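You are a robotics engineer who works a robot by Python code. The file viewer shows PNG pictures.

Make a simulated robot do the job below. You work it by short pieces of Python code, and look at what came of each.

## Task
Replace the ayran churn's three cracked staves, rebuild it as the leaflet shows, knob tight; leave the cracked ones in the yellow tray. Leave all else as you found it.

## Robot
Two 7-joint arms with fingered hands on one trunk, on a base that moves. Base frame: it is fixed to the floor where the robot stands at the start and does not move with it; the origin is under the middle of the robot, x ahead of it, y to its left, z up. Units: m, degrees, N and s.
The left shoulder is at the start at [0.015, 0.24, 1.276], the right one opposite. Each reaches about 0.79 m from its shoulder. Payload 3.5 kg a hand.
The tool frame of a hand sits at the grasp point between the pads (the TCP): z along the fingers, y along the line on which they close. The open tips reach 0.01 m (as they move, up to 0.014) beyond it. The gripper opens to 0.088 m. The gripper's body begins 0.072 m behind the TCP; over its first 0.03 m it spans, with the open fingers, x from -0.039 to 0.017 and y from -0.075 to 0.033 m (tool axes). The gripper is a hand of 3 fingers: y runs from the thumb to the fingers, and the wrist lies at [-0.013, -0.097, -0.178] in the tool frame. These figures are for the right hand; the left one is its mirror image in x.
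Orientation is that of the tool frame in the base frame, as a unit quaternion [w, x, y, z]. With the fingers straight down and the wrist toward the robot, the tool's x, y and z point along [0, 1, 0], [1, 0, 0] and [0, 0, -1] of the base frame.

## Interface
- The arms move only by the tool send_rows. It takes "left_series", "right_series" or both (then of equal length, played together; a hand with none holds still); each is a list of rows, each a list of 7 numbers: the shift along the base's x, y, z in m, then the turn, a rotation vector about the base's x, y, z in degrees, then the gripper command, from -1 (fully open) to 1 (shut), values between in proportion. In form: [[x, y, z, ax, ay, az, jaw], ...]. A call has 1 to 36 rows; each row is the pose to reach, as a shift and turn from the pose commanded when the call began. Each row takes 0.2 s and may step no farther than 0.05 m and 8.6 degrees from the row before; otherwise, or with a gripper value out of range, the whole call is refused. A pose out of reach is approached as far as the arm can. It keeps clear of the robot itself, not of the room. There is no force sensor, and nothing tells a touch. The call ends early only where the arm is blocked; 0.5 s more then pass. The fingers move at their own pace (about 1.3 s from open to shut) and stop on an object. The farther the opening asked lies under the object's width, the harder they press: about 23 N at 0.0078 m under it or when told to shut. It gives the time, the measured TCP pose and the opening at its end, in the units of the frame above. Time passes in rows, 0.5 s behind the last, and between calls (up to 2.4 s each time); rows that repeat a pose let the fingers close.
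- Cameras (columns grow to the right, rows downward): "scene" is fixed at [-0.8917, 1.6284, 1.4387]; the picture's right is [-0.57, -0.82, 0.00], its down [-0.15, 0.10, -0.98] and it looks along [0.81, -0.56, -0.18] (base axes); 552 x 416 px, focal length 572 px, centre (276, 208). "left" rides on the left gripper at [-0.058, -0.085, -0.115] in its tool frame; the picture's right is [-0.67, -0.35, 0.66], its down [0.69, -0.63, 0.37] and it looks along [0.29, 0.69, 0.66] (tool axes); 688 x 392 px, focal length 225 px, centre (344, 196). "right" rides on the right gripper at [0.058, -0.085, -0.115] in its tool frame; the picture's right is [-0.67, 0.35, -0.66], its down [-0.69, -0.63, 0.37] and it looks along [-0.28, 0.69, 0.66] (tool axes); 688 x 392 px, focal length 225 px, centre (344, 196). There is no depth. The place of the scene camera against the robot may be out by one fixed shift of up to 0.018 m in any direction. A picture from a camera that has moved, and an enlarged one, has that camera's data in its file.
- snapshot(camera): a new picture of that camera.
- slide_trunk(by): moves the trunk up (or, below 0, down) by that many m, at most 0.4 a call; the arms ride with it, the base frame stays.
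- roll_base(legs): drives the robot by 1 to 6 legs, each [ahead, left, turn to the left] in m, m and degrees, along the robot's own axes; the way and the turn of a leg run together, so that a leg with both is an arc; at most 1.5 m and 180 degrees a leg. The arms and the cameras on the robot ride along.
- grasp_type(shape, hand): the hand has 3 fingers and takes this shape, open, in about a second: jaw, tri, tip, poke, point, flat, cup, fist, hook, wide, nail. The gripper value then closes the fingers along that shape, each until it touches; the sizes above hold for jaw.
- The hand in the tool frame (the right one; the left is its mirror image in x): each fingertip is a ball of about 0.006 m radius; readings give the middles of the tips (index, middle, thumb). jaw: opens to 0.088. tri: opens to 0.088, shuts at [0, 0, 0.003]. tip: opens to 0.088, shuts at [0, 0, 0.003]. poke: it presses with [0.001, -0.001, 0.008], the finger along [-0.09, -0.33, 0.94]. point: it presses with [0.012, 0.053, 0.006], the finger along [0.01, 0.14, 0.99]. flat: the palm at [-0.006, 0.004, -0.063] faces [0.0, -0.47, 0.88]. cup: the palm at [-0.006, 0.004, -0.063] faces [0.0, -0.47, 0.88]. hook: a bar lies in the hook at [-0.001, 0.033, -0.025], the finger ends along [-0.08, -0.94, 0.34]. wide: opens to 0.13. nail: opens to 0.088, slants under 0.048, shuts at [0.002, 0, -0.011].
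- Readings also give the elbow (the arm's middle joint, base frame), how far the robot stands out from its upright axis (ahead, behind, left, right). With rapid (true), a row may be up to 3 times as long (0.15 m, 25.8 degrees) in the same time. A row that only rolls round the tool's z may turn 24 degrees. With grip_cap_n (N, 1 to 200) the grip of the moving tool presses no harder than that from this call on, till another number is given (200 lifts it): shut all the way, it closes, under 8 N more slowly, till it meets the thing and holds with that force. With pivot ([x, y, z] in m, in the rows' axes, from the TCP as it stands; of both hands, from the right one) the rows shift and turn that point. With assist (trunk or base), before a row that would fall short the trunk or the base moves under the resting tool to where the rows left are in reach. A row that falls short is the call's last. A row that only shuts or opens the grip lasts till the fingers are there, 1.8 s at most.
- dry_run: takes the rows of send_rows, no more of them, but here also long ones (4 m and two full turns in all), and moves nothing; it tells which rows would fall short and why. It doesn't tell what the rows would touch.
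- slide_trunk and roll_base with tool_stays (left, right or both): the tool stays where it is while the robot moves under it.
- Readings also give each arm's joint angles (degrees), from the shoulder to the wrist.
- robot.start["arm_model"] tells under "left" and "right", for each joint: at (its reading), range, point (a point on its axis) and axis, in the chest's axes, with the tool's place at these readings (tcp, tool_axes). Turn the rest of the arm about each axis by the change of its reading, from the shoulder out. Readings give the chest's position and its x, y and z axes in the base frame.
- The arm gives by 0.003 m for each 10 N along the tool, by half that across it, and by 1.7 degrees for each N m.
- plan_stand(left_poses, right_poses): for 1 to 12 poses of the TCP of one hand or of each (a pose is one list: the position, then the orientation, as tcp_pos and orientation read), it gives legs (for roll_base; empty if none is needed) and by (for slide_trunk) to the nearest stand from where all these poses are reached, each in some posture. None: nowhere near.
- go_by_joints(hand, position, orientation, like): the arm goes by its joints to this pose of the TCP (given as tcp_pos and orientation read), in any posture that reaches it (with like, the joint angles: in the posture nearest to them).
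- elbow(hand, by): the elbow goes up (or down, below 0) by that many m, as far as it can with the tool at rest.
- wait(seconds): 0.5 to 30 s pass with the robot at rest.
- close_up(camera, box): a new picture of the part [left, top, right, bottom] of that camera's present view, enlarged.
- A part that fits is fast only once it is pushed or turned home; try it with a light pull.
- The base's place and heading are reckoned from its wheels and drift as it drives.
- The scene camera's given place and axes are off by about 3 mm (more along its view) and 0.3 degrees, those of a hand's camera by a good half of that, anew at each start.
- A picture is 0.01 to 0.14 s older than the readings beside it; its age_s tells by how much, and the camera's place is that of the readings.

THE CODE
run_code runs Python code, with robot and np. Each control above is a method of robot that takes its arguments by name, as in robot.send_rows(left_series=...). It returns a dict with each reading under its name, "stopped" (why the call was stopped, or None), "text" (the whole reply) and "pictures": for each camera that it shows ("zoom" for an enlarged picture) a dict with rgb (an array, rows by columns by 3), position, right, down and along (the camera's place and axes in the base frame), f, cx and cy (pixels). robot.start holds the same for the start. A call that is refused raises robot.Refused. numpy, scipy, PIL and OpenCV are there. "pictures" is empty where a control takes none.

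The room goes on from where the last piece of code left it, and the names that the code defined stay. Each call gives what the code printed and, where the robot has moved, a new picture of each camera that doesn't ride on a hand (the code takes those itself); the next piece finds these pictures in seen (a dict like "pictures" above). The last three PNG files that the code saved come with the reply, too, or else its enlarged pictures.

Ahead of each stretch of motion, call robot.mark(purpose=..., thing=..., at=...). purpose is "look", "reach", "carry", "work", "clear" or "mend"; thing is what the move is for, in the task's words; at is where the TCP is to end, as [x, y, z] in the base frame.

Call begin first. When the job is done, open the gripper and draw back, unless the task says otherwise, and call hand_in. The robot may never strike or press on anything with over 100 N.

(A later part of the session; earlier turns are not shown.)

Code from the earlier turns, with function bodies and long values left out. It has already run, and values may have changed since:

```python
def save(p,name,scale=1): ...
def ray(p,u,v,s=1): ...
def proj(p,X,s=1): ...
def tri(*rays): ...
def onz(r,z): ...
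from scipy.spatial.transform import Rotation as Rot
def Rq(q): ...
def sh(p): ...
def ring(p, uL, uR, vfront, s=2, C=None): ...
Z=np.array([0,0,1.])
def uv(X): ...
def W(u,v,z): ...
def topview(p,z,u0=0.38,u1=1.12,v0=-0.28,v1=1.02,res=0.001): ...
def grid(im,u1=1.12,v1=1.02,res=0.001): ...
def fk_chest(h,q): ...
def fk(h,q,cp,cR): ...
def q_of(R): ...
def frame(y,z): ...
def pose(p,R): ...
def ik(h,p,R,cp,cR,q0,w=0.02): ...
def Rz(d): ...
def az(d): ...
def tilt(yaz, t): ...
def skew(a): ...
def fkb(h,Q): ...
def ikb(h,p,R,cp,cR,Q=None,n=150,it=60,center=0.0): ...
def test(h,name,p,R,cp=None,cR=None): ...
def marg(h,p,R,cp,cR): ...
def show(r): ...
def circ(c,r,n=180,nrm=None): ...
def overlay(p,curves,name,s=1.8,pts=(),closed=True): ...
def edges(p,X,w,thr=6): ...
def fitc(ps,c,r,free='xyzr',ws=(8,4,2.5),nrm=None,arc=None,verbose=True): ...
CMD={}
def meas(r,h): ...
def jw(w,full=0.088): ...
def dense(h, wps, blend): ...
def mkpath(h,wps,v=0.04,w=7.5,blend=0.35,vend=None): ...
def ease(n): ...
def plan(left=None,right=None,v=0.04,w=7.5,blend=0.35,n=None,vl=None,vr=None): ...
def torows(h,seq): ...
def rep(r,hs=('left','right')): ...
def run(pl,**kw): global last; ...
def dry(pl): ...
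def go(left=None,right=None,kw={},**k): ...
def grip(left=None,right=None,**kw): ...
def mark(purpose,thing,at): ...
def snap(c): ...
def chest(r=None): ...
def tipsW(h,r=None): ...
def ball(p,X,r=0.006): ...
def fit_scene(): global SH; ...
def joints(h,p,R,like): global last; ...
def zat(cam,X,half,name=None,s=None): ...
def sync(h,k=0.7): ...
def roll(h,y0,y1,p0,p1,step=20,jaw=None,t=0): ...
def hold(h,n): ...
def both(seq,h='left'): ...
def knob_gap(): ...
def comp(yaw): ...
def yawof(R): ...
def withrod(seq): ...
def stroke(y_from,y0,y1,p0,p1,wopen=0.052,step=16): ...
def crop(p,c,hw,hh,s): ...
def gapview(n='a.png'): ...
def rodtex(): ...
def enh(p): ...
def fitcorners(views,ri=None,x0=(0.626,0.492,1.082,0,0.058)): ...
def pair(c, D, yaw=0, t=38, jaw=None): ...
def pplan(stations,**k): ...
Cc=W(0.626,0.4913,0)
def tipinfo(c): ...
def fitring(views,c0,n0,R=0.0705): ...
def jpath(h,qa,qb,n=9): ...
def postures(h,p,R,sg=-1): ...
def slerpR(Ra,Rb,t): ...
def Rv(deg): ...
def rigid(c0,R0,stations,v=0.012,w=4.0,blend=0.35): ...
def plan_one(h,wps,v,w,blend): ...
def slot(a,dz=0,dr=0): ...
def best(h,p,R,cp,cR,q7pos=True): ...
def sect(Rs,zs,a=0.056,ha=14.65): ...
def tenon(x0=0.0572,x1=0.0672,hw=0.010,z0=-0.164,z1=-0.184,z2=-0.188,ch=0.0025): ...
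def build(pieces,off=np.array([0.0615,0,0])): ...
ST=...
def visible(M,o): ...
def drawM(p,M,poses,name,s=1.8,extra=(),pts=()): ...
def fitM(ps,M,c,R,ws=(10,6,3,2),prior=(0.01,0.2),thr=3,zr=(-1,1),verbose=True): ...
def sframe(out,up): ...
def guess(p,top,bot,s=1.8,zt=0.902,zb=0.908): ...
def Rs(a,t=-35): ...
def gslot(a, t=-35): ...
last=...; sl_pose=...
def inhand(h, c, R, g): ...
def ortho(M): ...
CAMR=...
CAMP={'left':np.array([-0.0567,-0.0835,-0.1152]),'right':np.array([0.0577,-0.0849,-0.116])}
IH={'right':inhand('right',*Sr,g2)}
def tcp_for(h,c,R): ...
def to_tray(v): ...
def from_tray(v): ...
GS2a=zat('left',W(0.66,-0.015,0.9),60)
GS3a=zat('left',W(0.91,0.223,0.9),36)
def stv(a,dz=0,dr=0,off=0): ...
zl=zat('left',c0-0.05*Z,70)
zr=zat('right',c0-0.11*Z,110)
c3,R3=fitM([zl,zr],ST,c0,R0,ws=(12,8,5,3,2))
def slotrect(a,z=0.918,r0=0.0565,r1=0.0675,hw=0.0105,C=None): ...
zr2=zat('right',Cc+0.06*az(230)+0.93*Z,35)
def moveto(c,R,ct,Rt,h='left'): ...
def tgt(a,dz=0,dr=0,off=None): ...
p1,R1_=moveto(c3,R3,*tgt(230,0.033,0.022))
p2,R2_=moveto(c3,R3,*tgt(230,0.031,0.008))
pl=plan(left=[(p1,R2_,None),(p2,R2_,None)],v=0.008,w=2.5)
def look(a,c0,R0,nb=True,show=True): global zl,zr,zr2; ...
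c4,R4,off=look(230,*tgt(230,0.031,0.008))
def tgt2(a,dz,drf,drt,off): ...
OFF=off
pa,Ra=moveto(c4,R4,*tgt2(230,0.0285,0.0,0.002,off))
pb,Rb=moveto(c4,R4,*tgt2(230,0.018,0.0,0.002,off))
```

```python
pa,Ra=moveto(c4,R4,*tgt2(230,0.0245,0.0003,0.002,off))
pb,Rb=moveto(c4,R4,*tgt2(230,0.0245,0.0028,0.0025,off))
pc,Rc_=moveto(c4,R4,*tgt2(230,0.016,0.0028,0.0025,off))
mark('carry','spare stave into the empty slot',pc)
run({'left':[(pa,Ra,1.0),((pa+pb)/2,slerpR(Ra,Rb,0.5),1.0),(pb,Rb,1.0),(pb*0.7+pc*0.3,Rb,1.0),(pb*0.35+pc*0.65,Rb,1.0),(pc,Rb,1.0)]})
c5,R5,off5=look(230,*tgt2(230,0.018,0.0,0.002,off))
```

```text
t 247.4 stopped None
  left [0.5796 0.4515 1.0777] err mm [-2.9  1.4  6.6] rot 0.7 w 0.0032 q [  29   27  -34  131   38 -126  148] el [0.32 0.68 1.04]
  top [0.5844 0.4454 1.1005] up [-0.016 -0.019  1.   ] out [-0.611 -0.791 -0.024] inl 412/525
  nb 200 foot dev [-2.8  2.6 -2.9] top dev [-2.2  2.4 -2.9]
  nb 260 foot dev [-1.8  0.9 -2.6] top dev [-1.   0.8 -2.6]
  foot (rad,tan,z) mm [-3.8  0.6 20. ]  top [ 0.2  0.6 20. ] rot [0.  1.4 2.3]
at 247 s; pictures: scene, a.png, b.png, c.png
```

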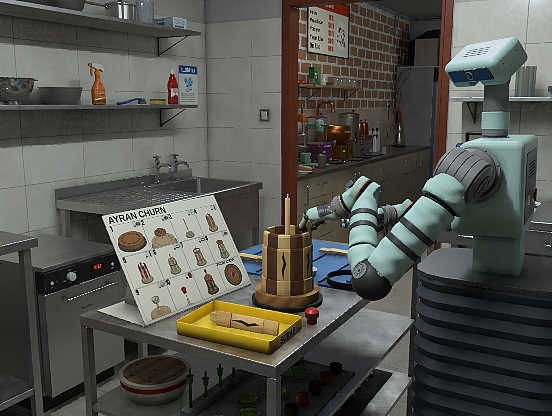

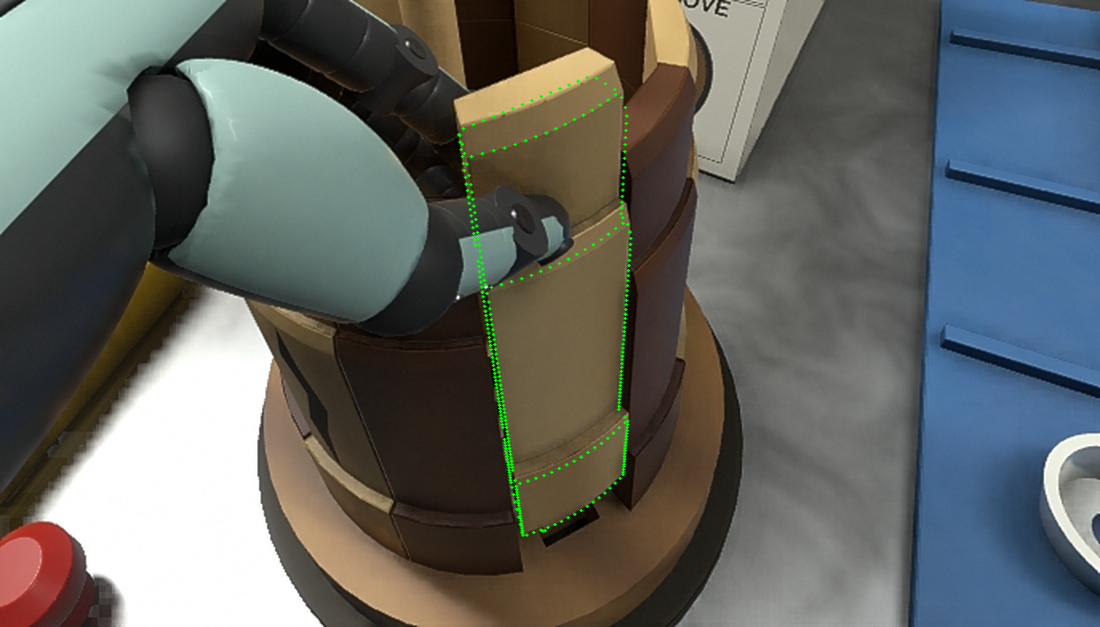

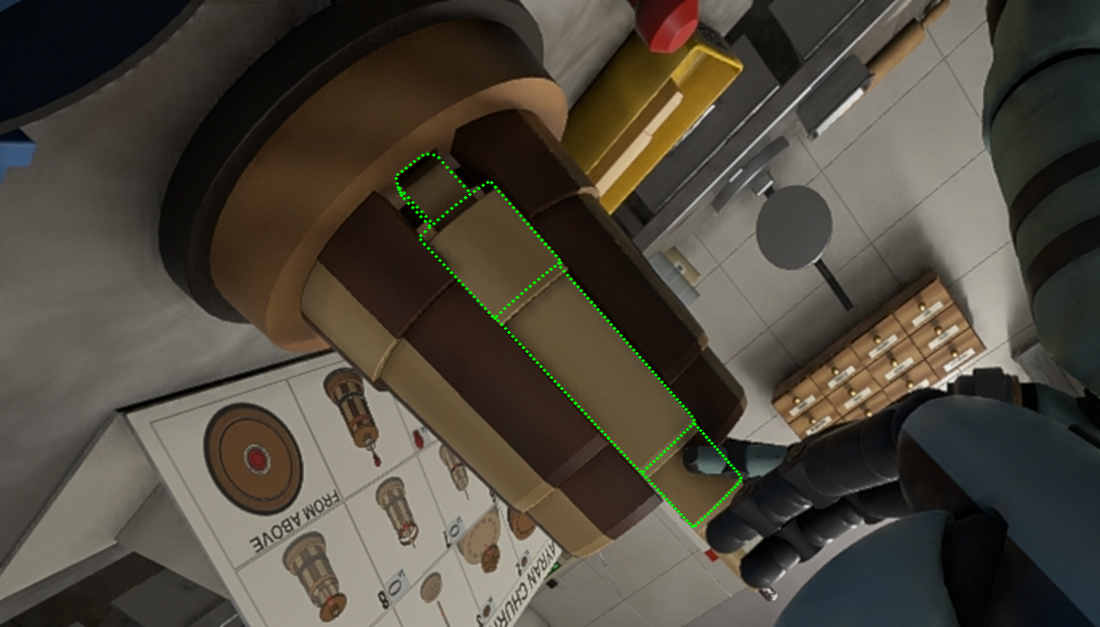

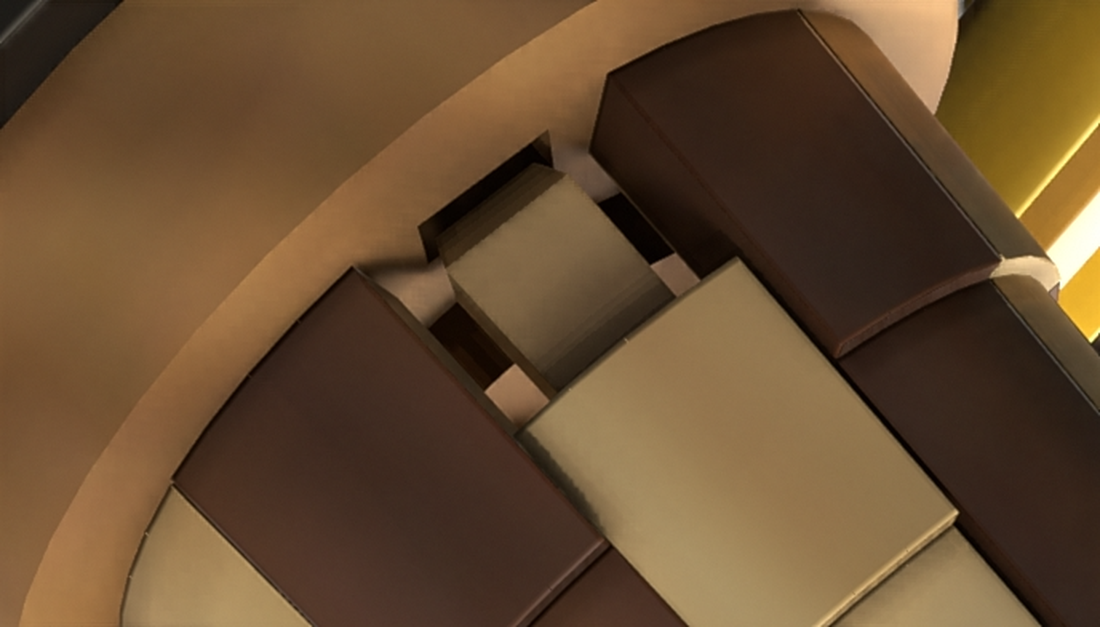

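```python
c0,R0=tgt2(230,0.0236,-0.002,0.0,off)
c5,R5,off5=look(230,c0,R0)
print(inhand('left',c5,R5,zl))
zs=zat('scene',c5-0.05*Z,35,'c.png')
```

```text
top [0.5869 0.4471 1.105 ] up [ 0.005 -0.003  1.   ] out [-0.619 -0.785  0.001] inl 489/582
  nb 200 foot dev [-3.   2.6 -2.7] top dev [-2.3  2.2 -2.7]
  nb 260 foot dev [-1.9  0.8 -2.5] top dev [-1.   0.9 -2.5]
  foot (rad,tan,z) mm [-2.5  0.4 24.3]  top [-2.7  1.4 24.3] rot [-0.3 -0.1  1.7]
(array([-0.0211,  0.005 , -0.0144]), array([[-0.1353, -0.7503, -0.6472],
       [-0.9907,  0.0972,  0.0945],
       [-0.0078,  0.654 , -0.7565]]))
at 247 s; pictures: a.png, b.png, c.png
```

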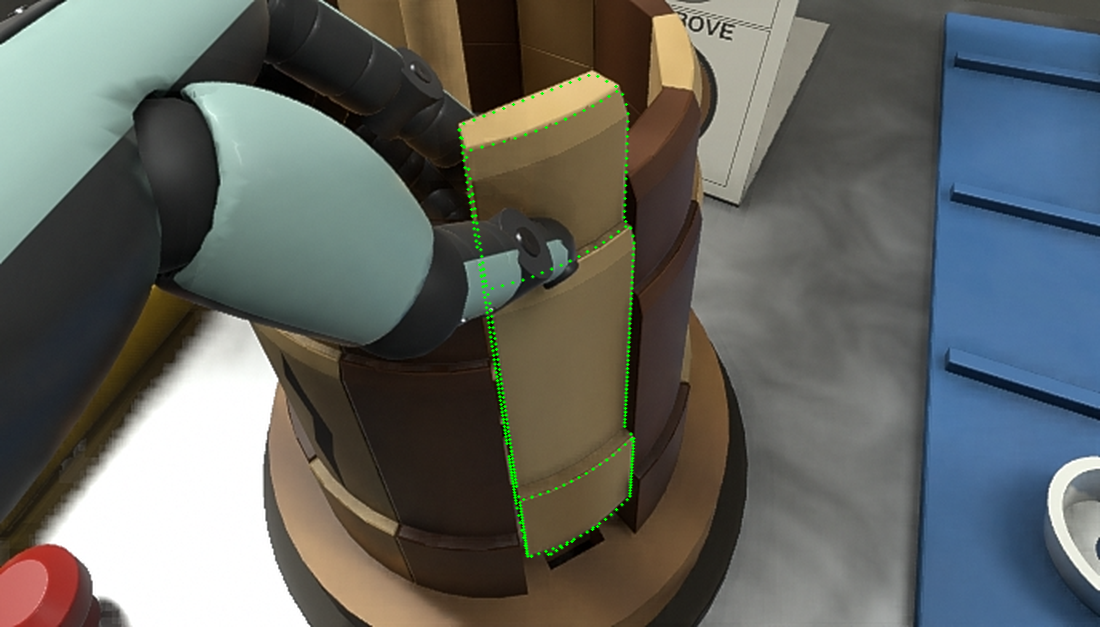

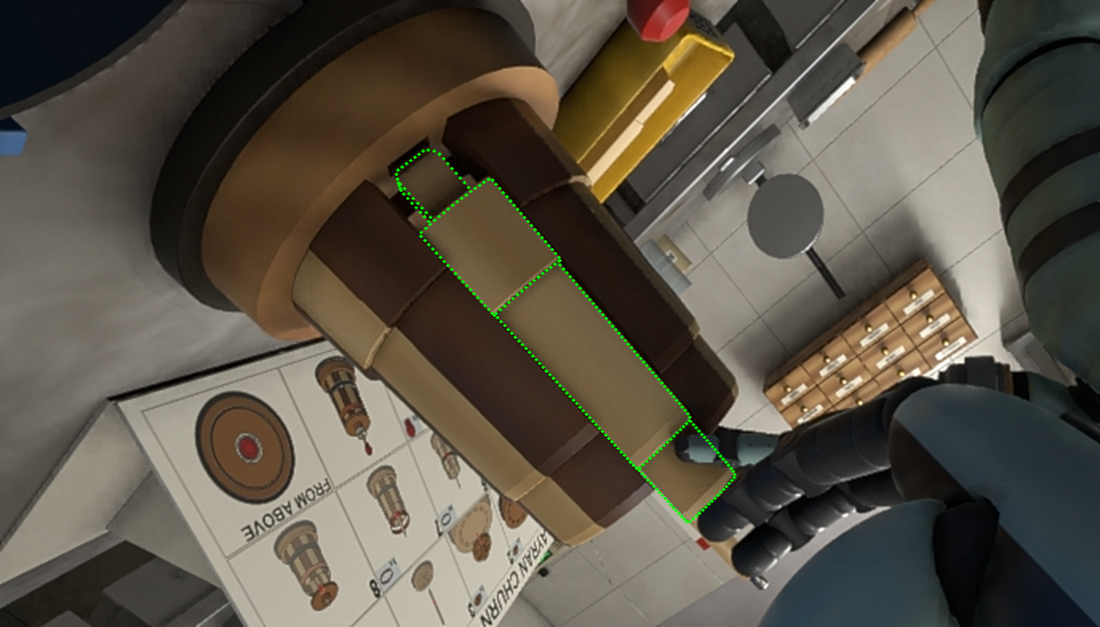

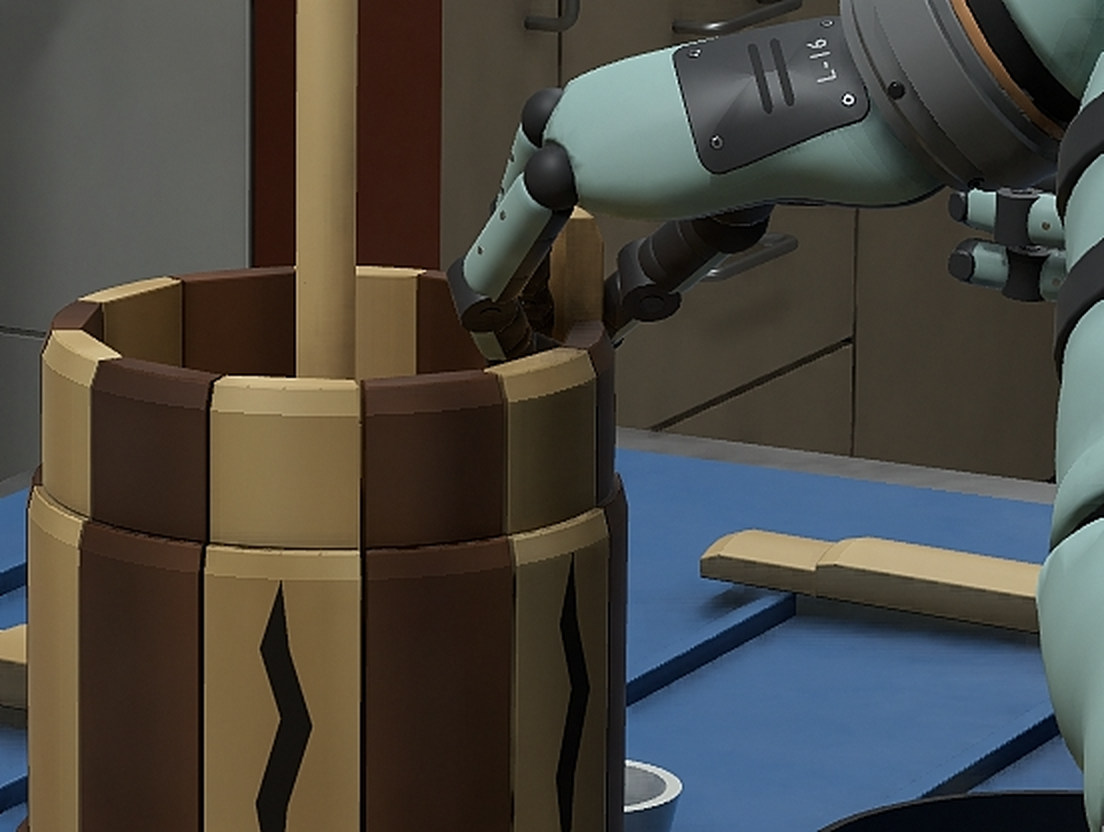

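```python
def toolpose(h,g):
    Rc=np.c_[g['right'],g['down'],g['along']]; Rt=Rc@CAMR[h].T; return g['position']-Rt@CAMP[h],Rt
pm,Rm=meas(last,'left')
ci,Ri=Rm.T@(c5-pm),Rm.T@R5
o_new=Ri[:,0]; o_des=np.array([-0.05,-0.998,-0.022]); o_des/=np.linalg.norm(o_des)
ax=np.cross(o_new,o_des); Dq=Rot.from_rotvec(ax/np.linalg.norm(ax)*np.arcsin(np.linalg.norm(ax))).as_matrix()
Ri2=Dq@Ri; ci2=Dq@ci
ct,Rt=tgt2(230,0.0255,0.0004,0.0008,off5)
Rh=Rt@Ri2.T; ph=ct-Rh@ci2
print(uv(pm),uv(ph),uv(Rh[:,1]),uv(Rh[:,2]),uv(R2_[:,1]))
mark('mend','spare stave into the empty slot',ph)
go(left=[(ph,Rh,None)],v=0.003,w=1.5)
c6,R6,off6=look(230,ct,Rt)
```

```text
[0.5796 0.4515 1.0777] [0.5766 0.4499 1.0789] [0.6598 0.7497 0.0517] [ 0.5155 -0.4014 -0.7571] [0.6578 0.7517 0.0477]
t 248.7 stopped None
  left [0.5768 0.4516 1.0806] err mm [0.2 1.6 1.7] rot 0.2 w 0.0032 q [  27   21  -31  132   36 -130  146] el [0.3  0.65 1.02]
  top [0.5823 0.4466 1.105 ] up [-0.019 -0.01   1.   ] out [-0.59  -0.807 -0.019] inl 476/579
  nb 200 foot dev [-3.   1.7 -1.2] top dev [-5.4  0.8 -1.3]
  nb 260 foot dev [-1.8  1.7 -2.2] top dev [-1.9  2.  -2.2]
  foot (rad,tan,z) mm [-2.6 -0.4 23.5]  top [ 0.6 -1.8 23.4] rot [0.5 1.1 3.8]
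at 249 s; pictures: scene, a.png, b.png, c.png
```

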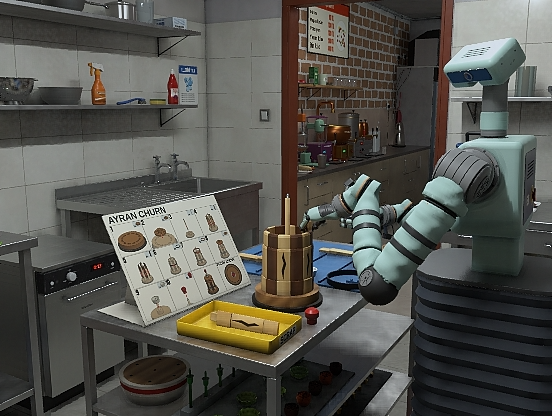

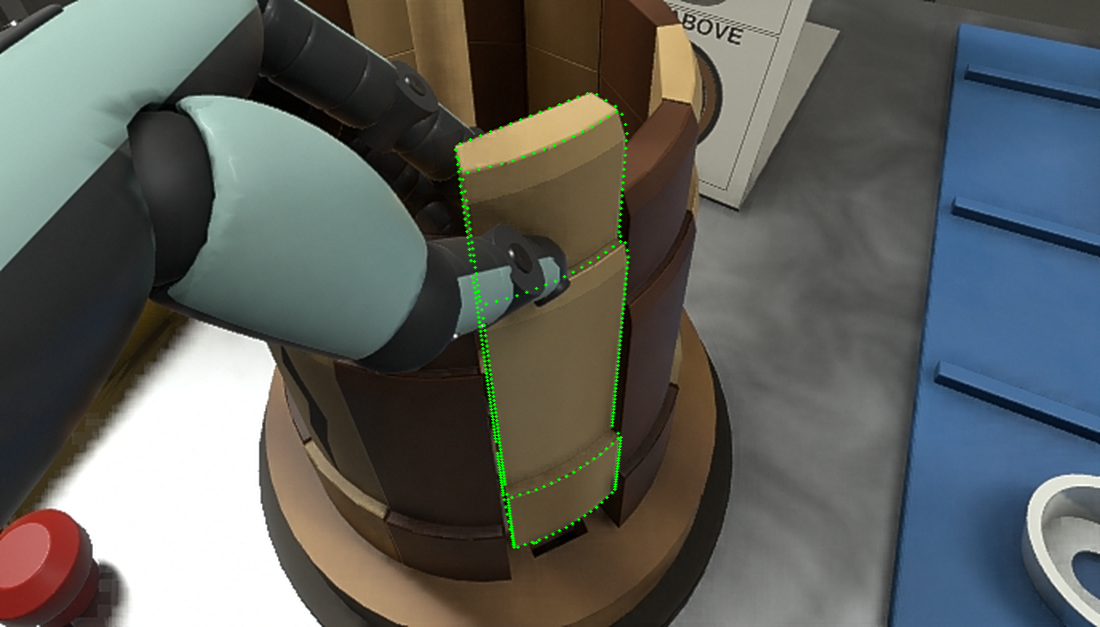

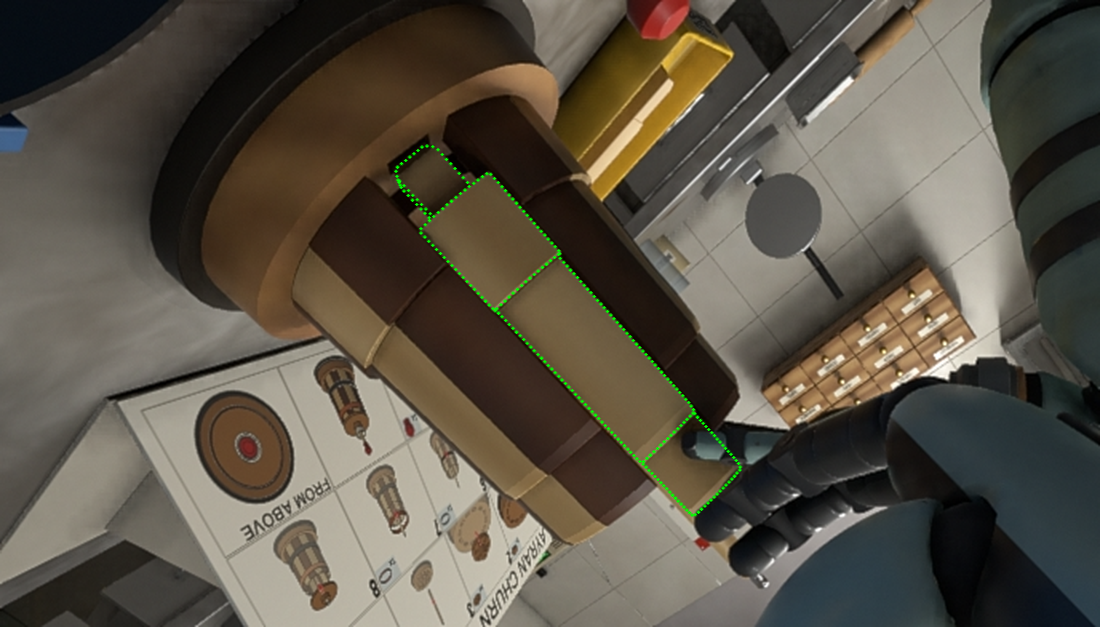

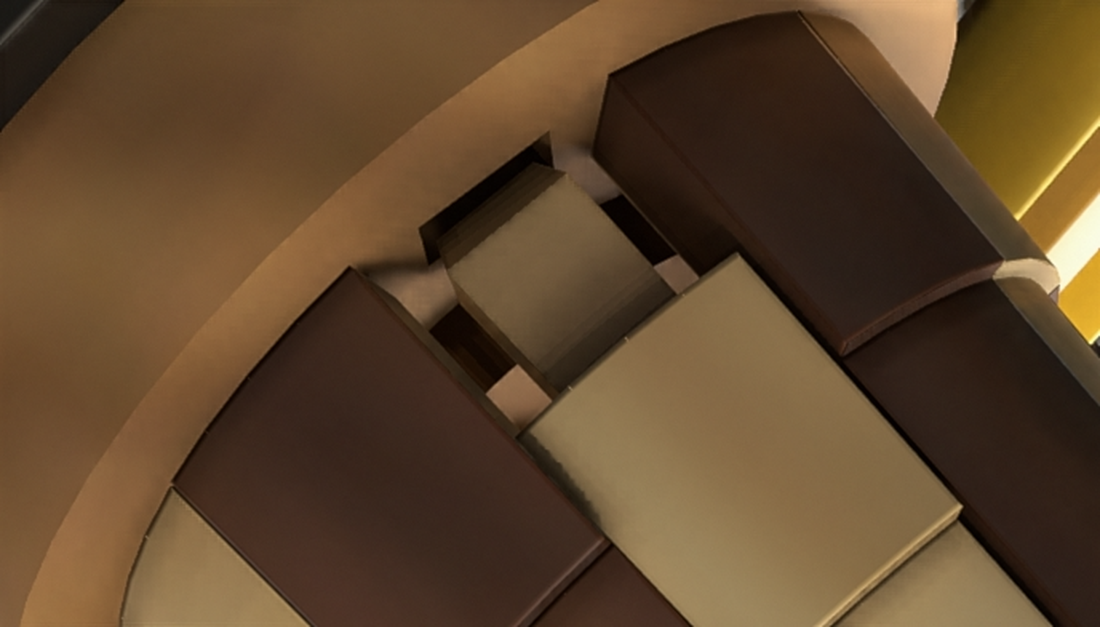

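```python
def moveto(c,R,ct,Rt,h='left',ref=None):
    p,Rh=ref or CMD[h]; D=Rt@R.T; return ct+D@(p-c),D@Rh
ref=CMD['left']
ct,Rt=tgt2(230,0.0285,0.0008,0.0008,off6)
ph,Rh=moveto(c6,R6,ct,Rt,ref=ref)
print(uv(ph),uv(Rh[:,1]))
mark('mend','spare stave into the empty slot',ph)
go(left=[(ref[0]+0.004*Z,ref[1],None),(ph,Rh,None)],v=0.004,w=2)
c7,R7,off7=look(230,ct,Rt)
```

```text
[0.5775 0.4488 1.084 ] [0.7088 0.7047 0.0319]
t 249.6 stopped None
  left [0.5773 0.4504 1.084 ] err mm [-0.2  1.6 -0. ] rot 0.4 w 0.0032 q [  27   22  -29  132   41 -129  143] el [0.3  0.66 1.03]
  top [0.5862 0.4468 1.1102] up [0.067 0.035 0.997] out [-0.637 -0.768  0.07 ] inl 427/568
  nb 200 foot dev [-1.6  2.  -1. ] top dev [-5.3  2.2 -1.1]
  nb 260 foot dev [-2.2  1.  -1.9] top dev [-1.6  2.  -1.9]
  foot (rad,tan,z) mm [ 9.7 -4.2 28.9]  top [-1.8  0.5 28.4] rot [-1.6 -4.   0.3]
at 250 s; pictures: scene, a.png, b.png, c.png
```

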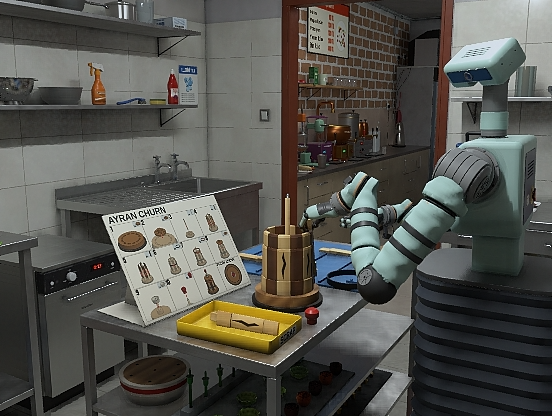

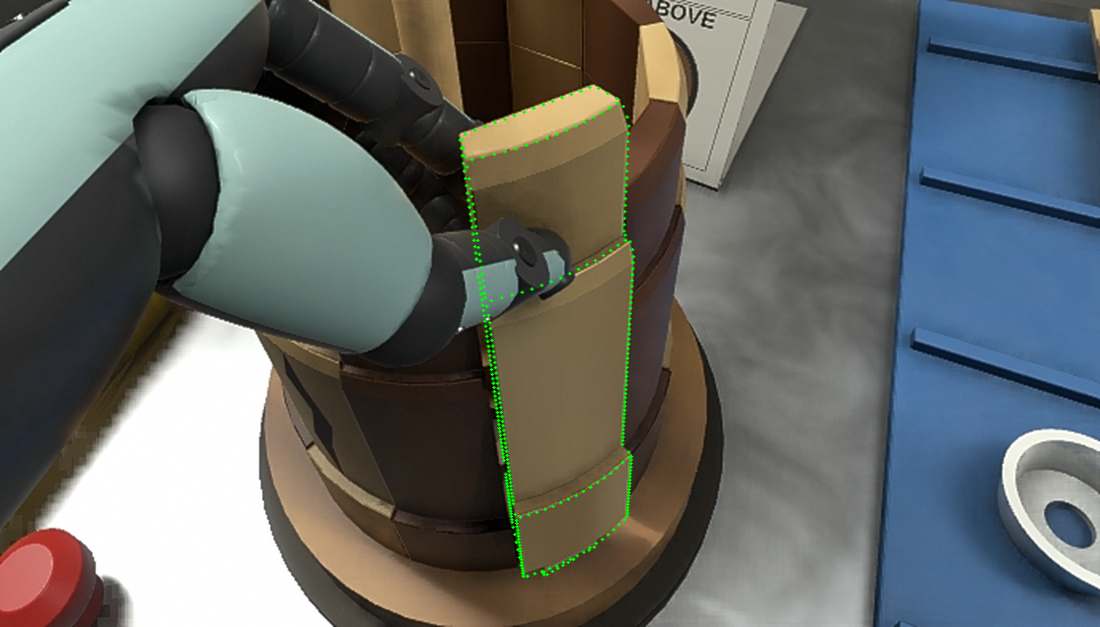

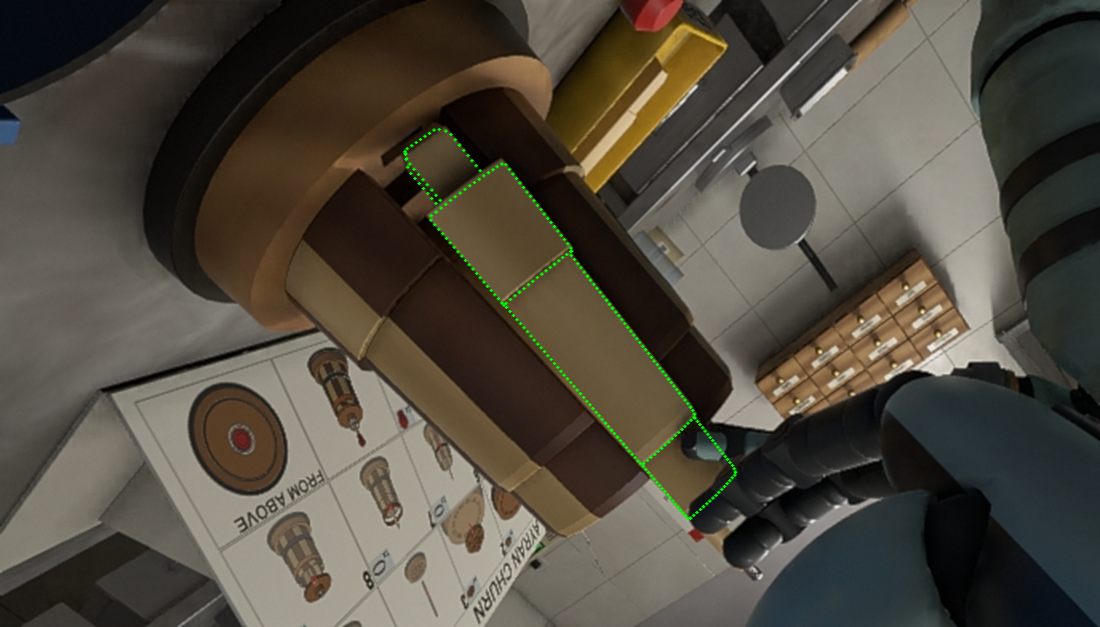

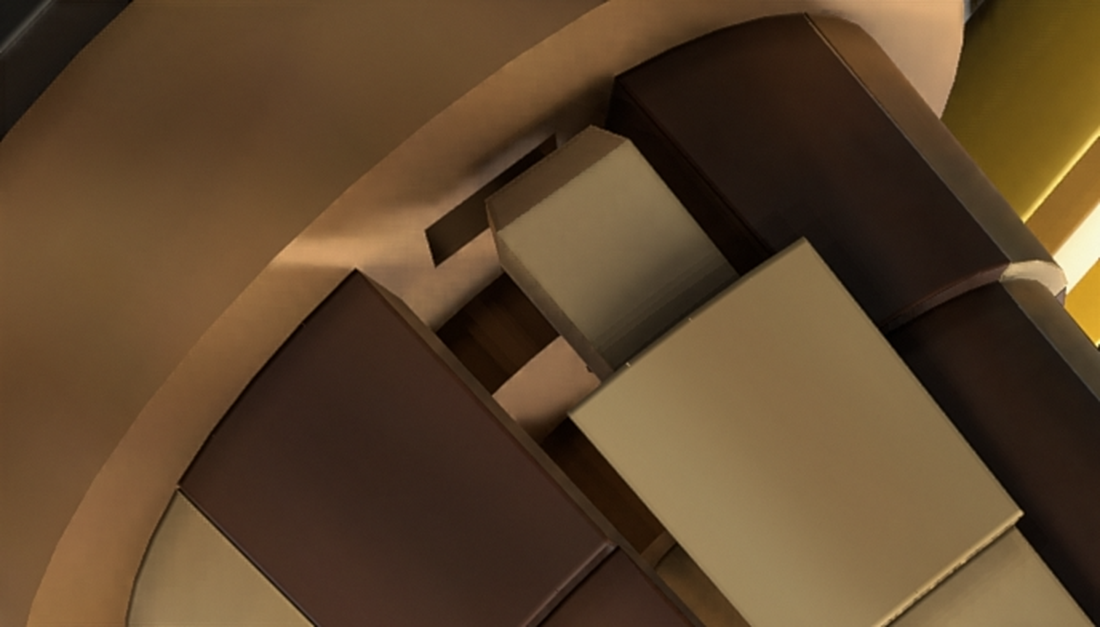

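```python
ref=CMD['left']
OFF=W(-0.0023,0.002,-0.0023)
ct,Rt=tgt2(230,0.0272,0.0012,0.0008,OFF)
ph,Rh=moveto(c7,R7,ct,Rt,ref=ref)
print(uv(ph),uv(Rh[:,1]))
mark('mend','spare stave into the empty slot',ph)
go(left=[(ph,Rh,None)],v=0.004,w=1.3)
c8,R8,off8=look(230,ct,Rt)
```

```text
[0.5768 0.4485 1.0816] [0.708  0.6989 0.1015]
t 251.1 stopped None
  left [0.5767 0.4486 1.0834] err mm [-0.   0.1  1.8] rot 0.1 w 0.0032 q [  27   25  -33  133   35 -124  143] el [0.3  0.67 1.03]
  top [0.5835 0.4449 1.1068] up [0.007 0.003 1.   ] out [-0.647 -0.762  0.007] inl 492/584
  nb 200 foot dev [-2.9  2.  -1.2] top dev [-6.  -0.6 -1.2]
  nb 260 foot dev [-2.   1.8 -1.7] top dev [-1.9  1.6 -1.7]
  foot (rad,tan,z) mm [ 2.4 -0.1 25. ]  top [ 1.2  0.5 25. ] rot [-0.2 -0.4 -0.3]
at 251 s; pictures: scene, a.png, b.png, c.png
```

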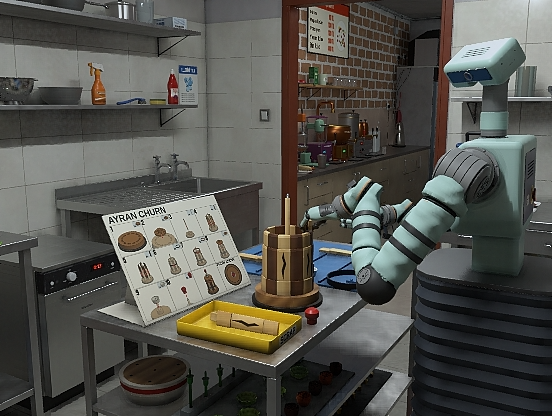

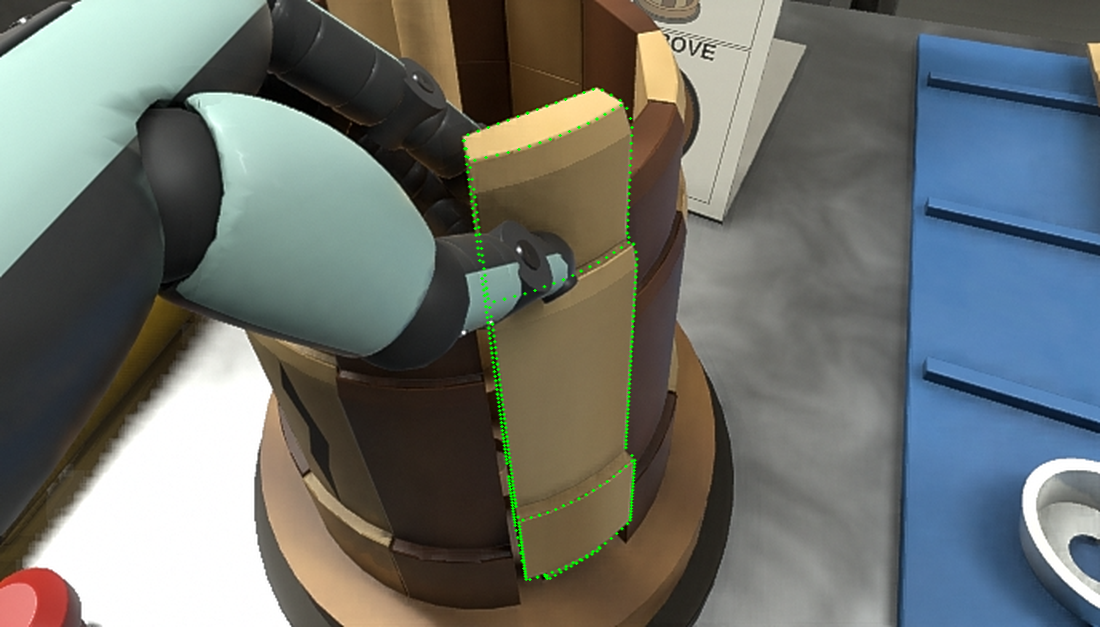

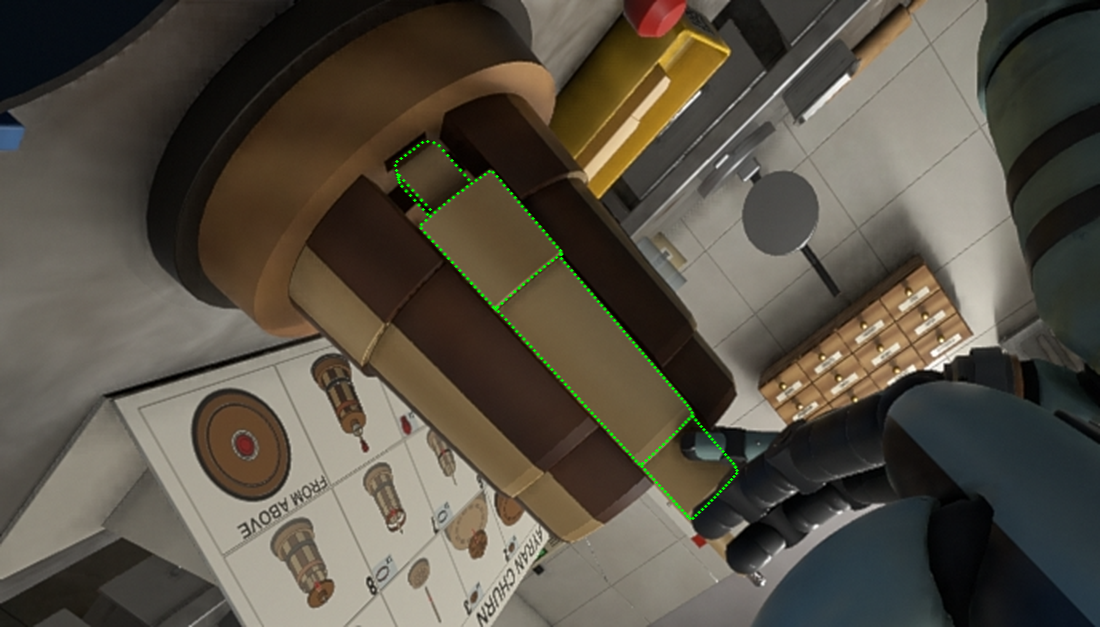

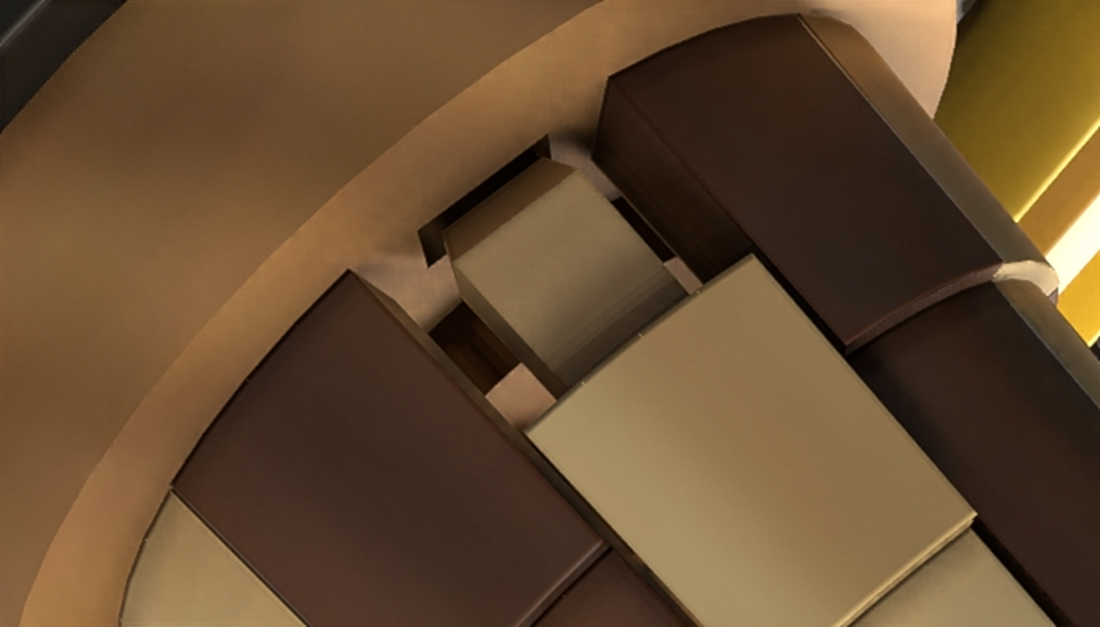

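```python
p0,R0h=CMD['left']
ph=p0-0.0007*az(230)-0.012*Z
mark('carry','spare stave into the empty slot',ph)
go(left=[(p0-0.0007*az(230)-0.002*Z,R0h,None),(ph,R0h,None)],v=0.004)
c9,R9,off9=look(230,c8-0.012*Z,R8)
```

```text
t 252.4 stopped None
  left [0.5755 0.4502 1.0714] err mm [-1.7  1.1  1.8] rot 0.3 w 0.0032 q [  26   27  -35  132   33 -121  144] el [0.3  0.68 1.03]
  top [0.5824 0.446  1.0953] up [-0.005 -0.003  1.   ] out [-0.657 -0.754 -0.006] inl 448/569
  nb 200 foot dev [-3.4  2.7 -1.5] top dev [-5.1  0.9 -1.6]
  nb 260 foot dev [-2.1  2.5 -2.2] top dev [-1.5  2.3 -2.2]
  foot (rad,tan,z) mm [ 0.4 -0.1 13.9]  top [ 1.4 -0.5 13.9] rot [ 0.1  0.3 -1.1]
at 252 s; pictures: scene, a.png, b.png, c.png
```

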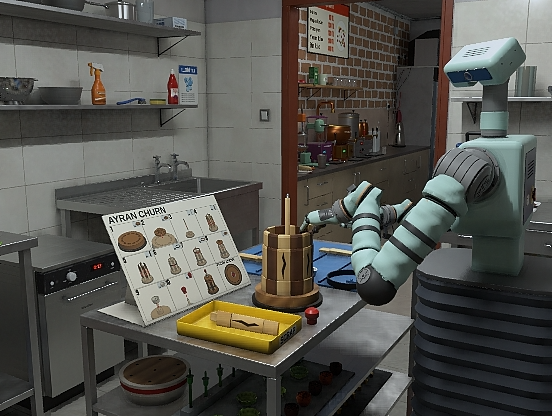

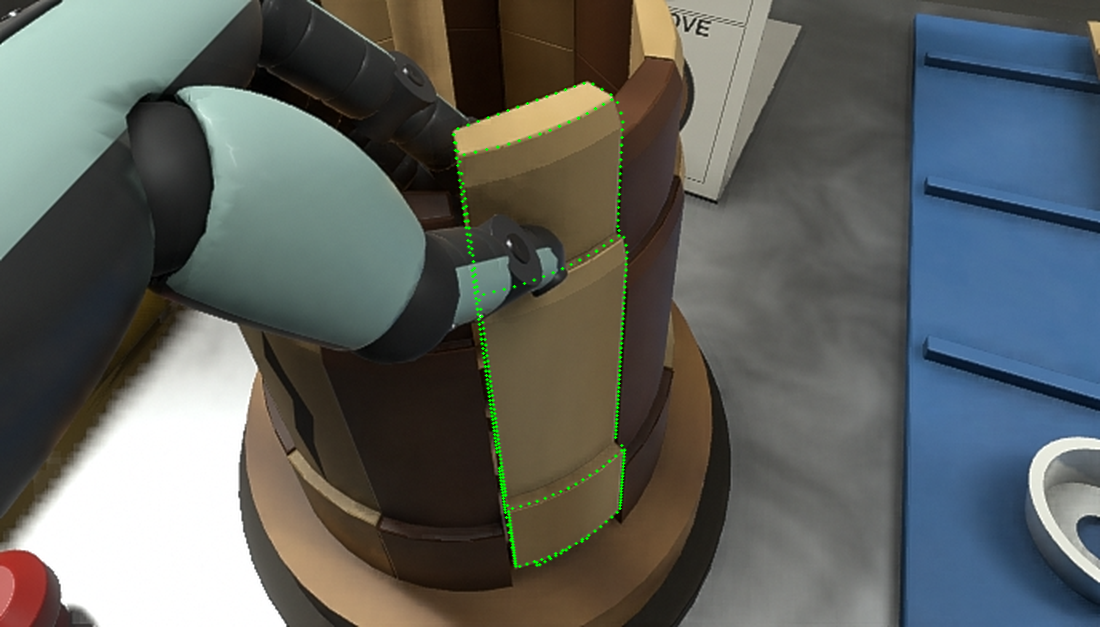

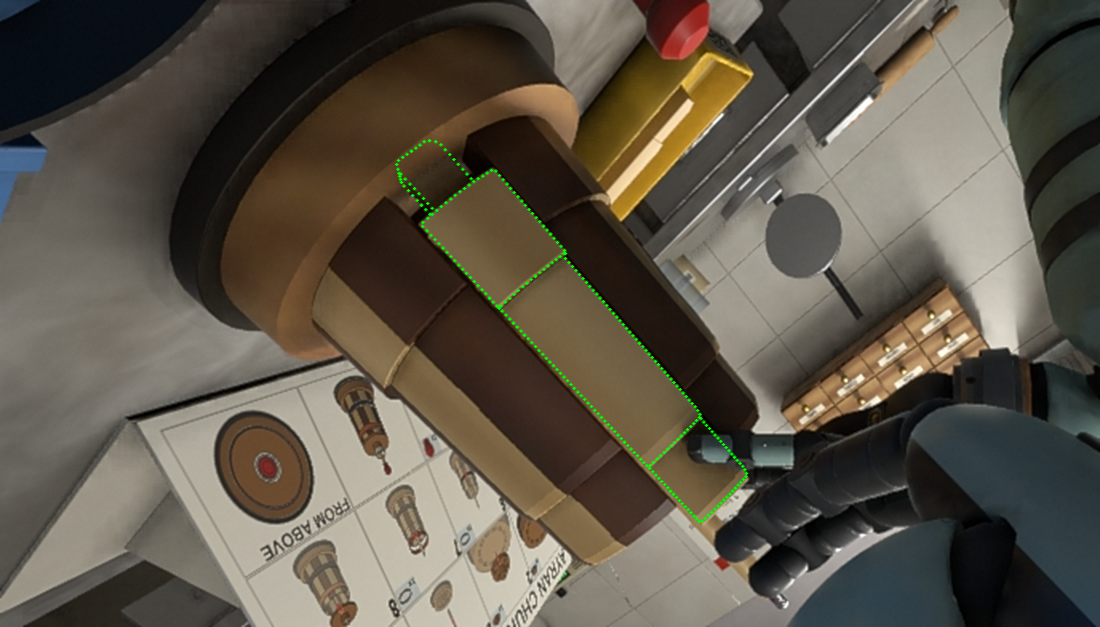

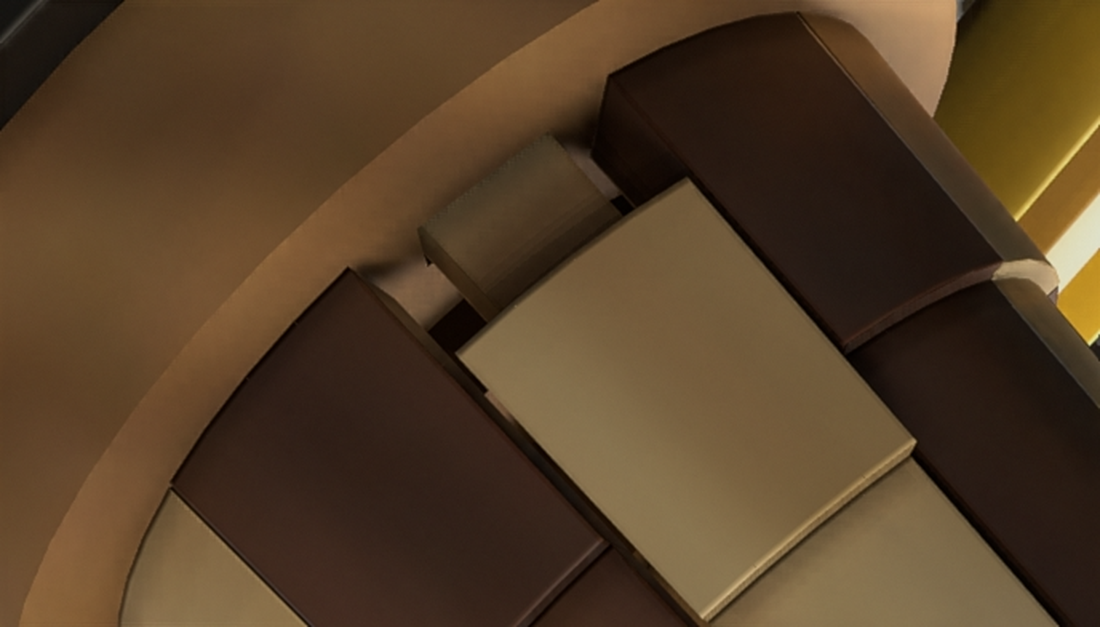

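```python
p0,R0h=CMD['left']
ph=p0-0.0155*Z
mark('work','spare stave pressed home',ph)
go(left=[(ph,R0h,None)],v=0.005)
c9,R9,off9=look(230,c9-0.013*Z,R9)
```

```text
t 253.6 stopped None
  left [0.577  0.4486 1.0562] err mm [-0.2 -0.5  2.1] rot 0.3 w 0.0032 q [  25   28  -37  131   30 -117  144] el [0.3  0.69 1.03]
  top [0.5825 0.446  1.0815] up [-0.007 -0.004  1.   ] out [-0.646 -0.764 -0.007] inl 436/542
  nb 200 foot dev [-3.4  2.3 -1.2] top dev [-5.   0.9 -1.2]
  nb 260 foot dev [-2.3  2.4 -2.3] top dev [-1.4  2.6 -2.3]
  foot (rad,tan,z) mm [-0.   0.  -0.1]  top [ 1.2 -0.5 -0.1] rot [ 0.2  0.4 -0.2]
at 254 s; pictures: scene, a.png, b.png, c.png
```

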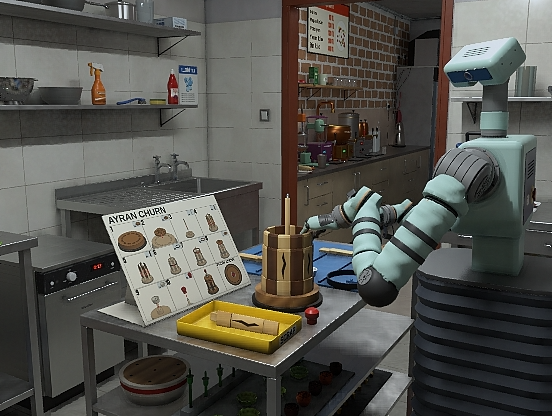

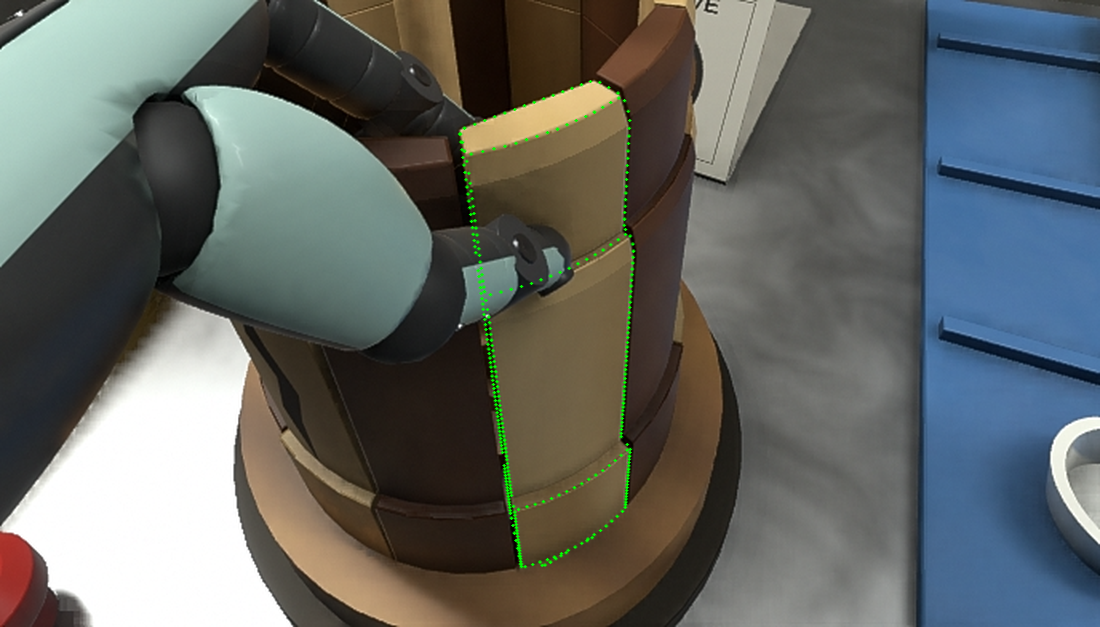

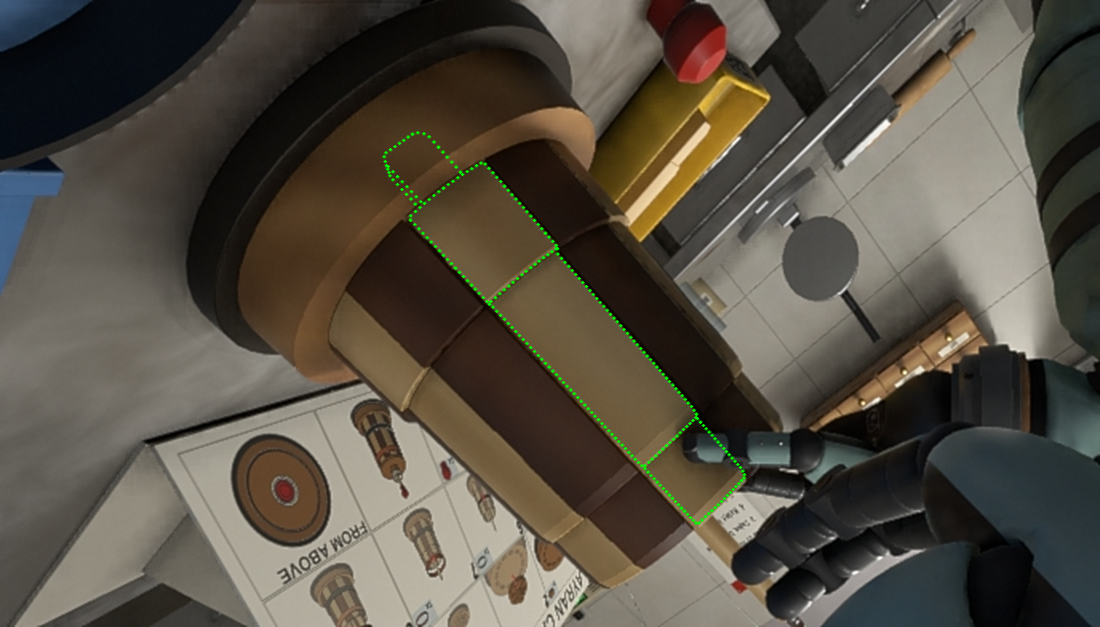

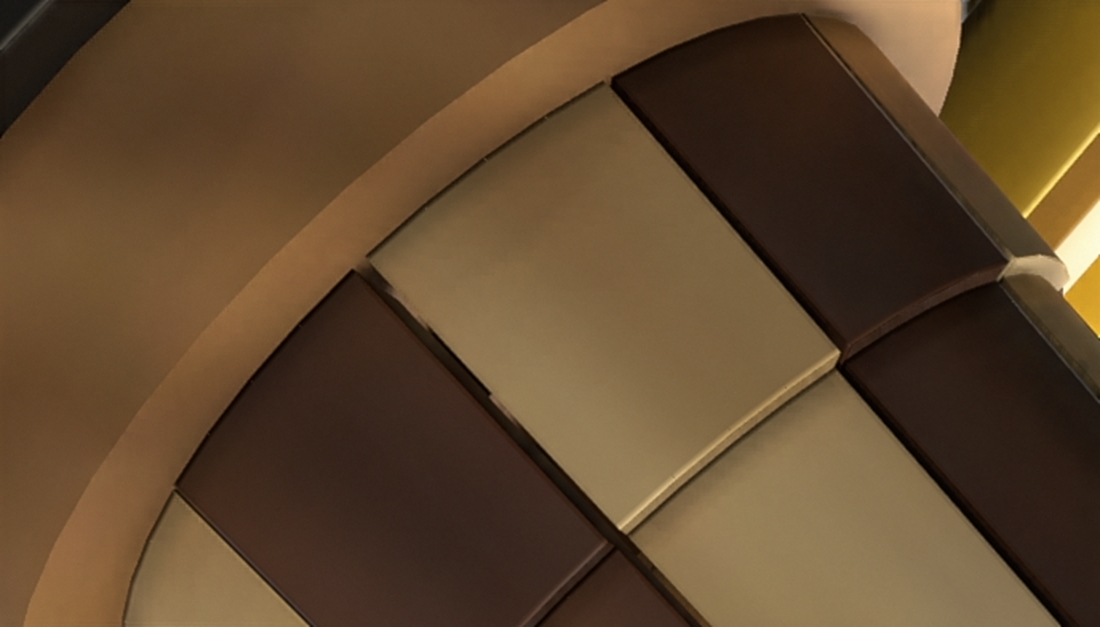

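```python
print(IH['right'])
c,R=guess(GS2a,(390,142),(830,622),zt=0.905,zb=0.904)
R=sframe(Z,R[:,2]+0.04*Z); c[2]=0.900
print(uv(c))
S2=fitM([GS2a],ST,c,R,ws=(16,10,6,3,2),prior=(0.01,0.2))
c,R=guess(GS3a,(560,148),(695,548),zt=0.903,zb=0.909)
print(uv(c))
S3=fitM([GS3a],ST,c,R,ws=(16,10,6,3,2),prior=(0.01,0.2))
drawM(GS2a,ST,[S2],'a.png',1.6); drawM(GS3a,ST,[S3],'b.png',1.6)
zs=zat('scene',W(0.8,0.1,0.9),45); drawM(sh(zs),ST,[S2,S3],'c.png',2)
```

```text
(array([-0.0965, -0.0033,  0.0016]), array([[-0.0305,  0.0227, -0.9993],
       [ 0.0106, -0.9996, -0.0229],
       [-0.9994, -0.0113,  0.0302]]))
[0.7458 0.0049 0.9   ]
  top [0.7455 0.0051 0.9014] up [0.99  0.116 0.079] out [-0.079 -0.004  0.997] inl 350/355
[0.9984 0.2212 0.8977]
  top [0.9969 0.2228 0.9011] up [ 1.    -0.012  0.02 ] out [-0.02   0.001  1.   ] inl 294/300
at 254 s; pictures: a.png, b.png, c.png
```

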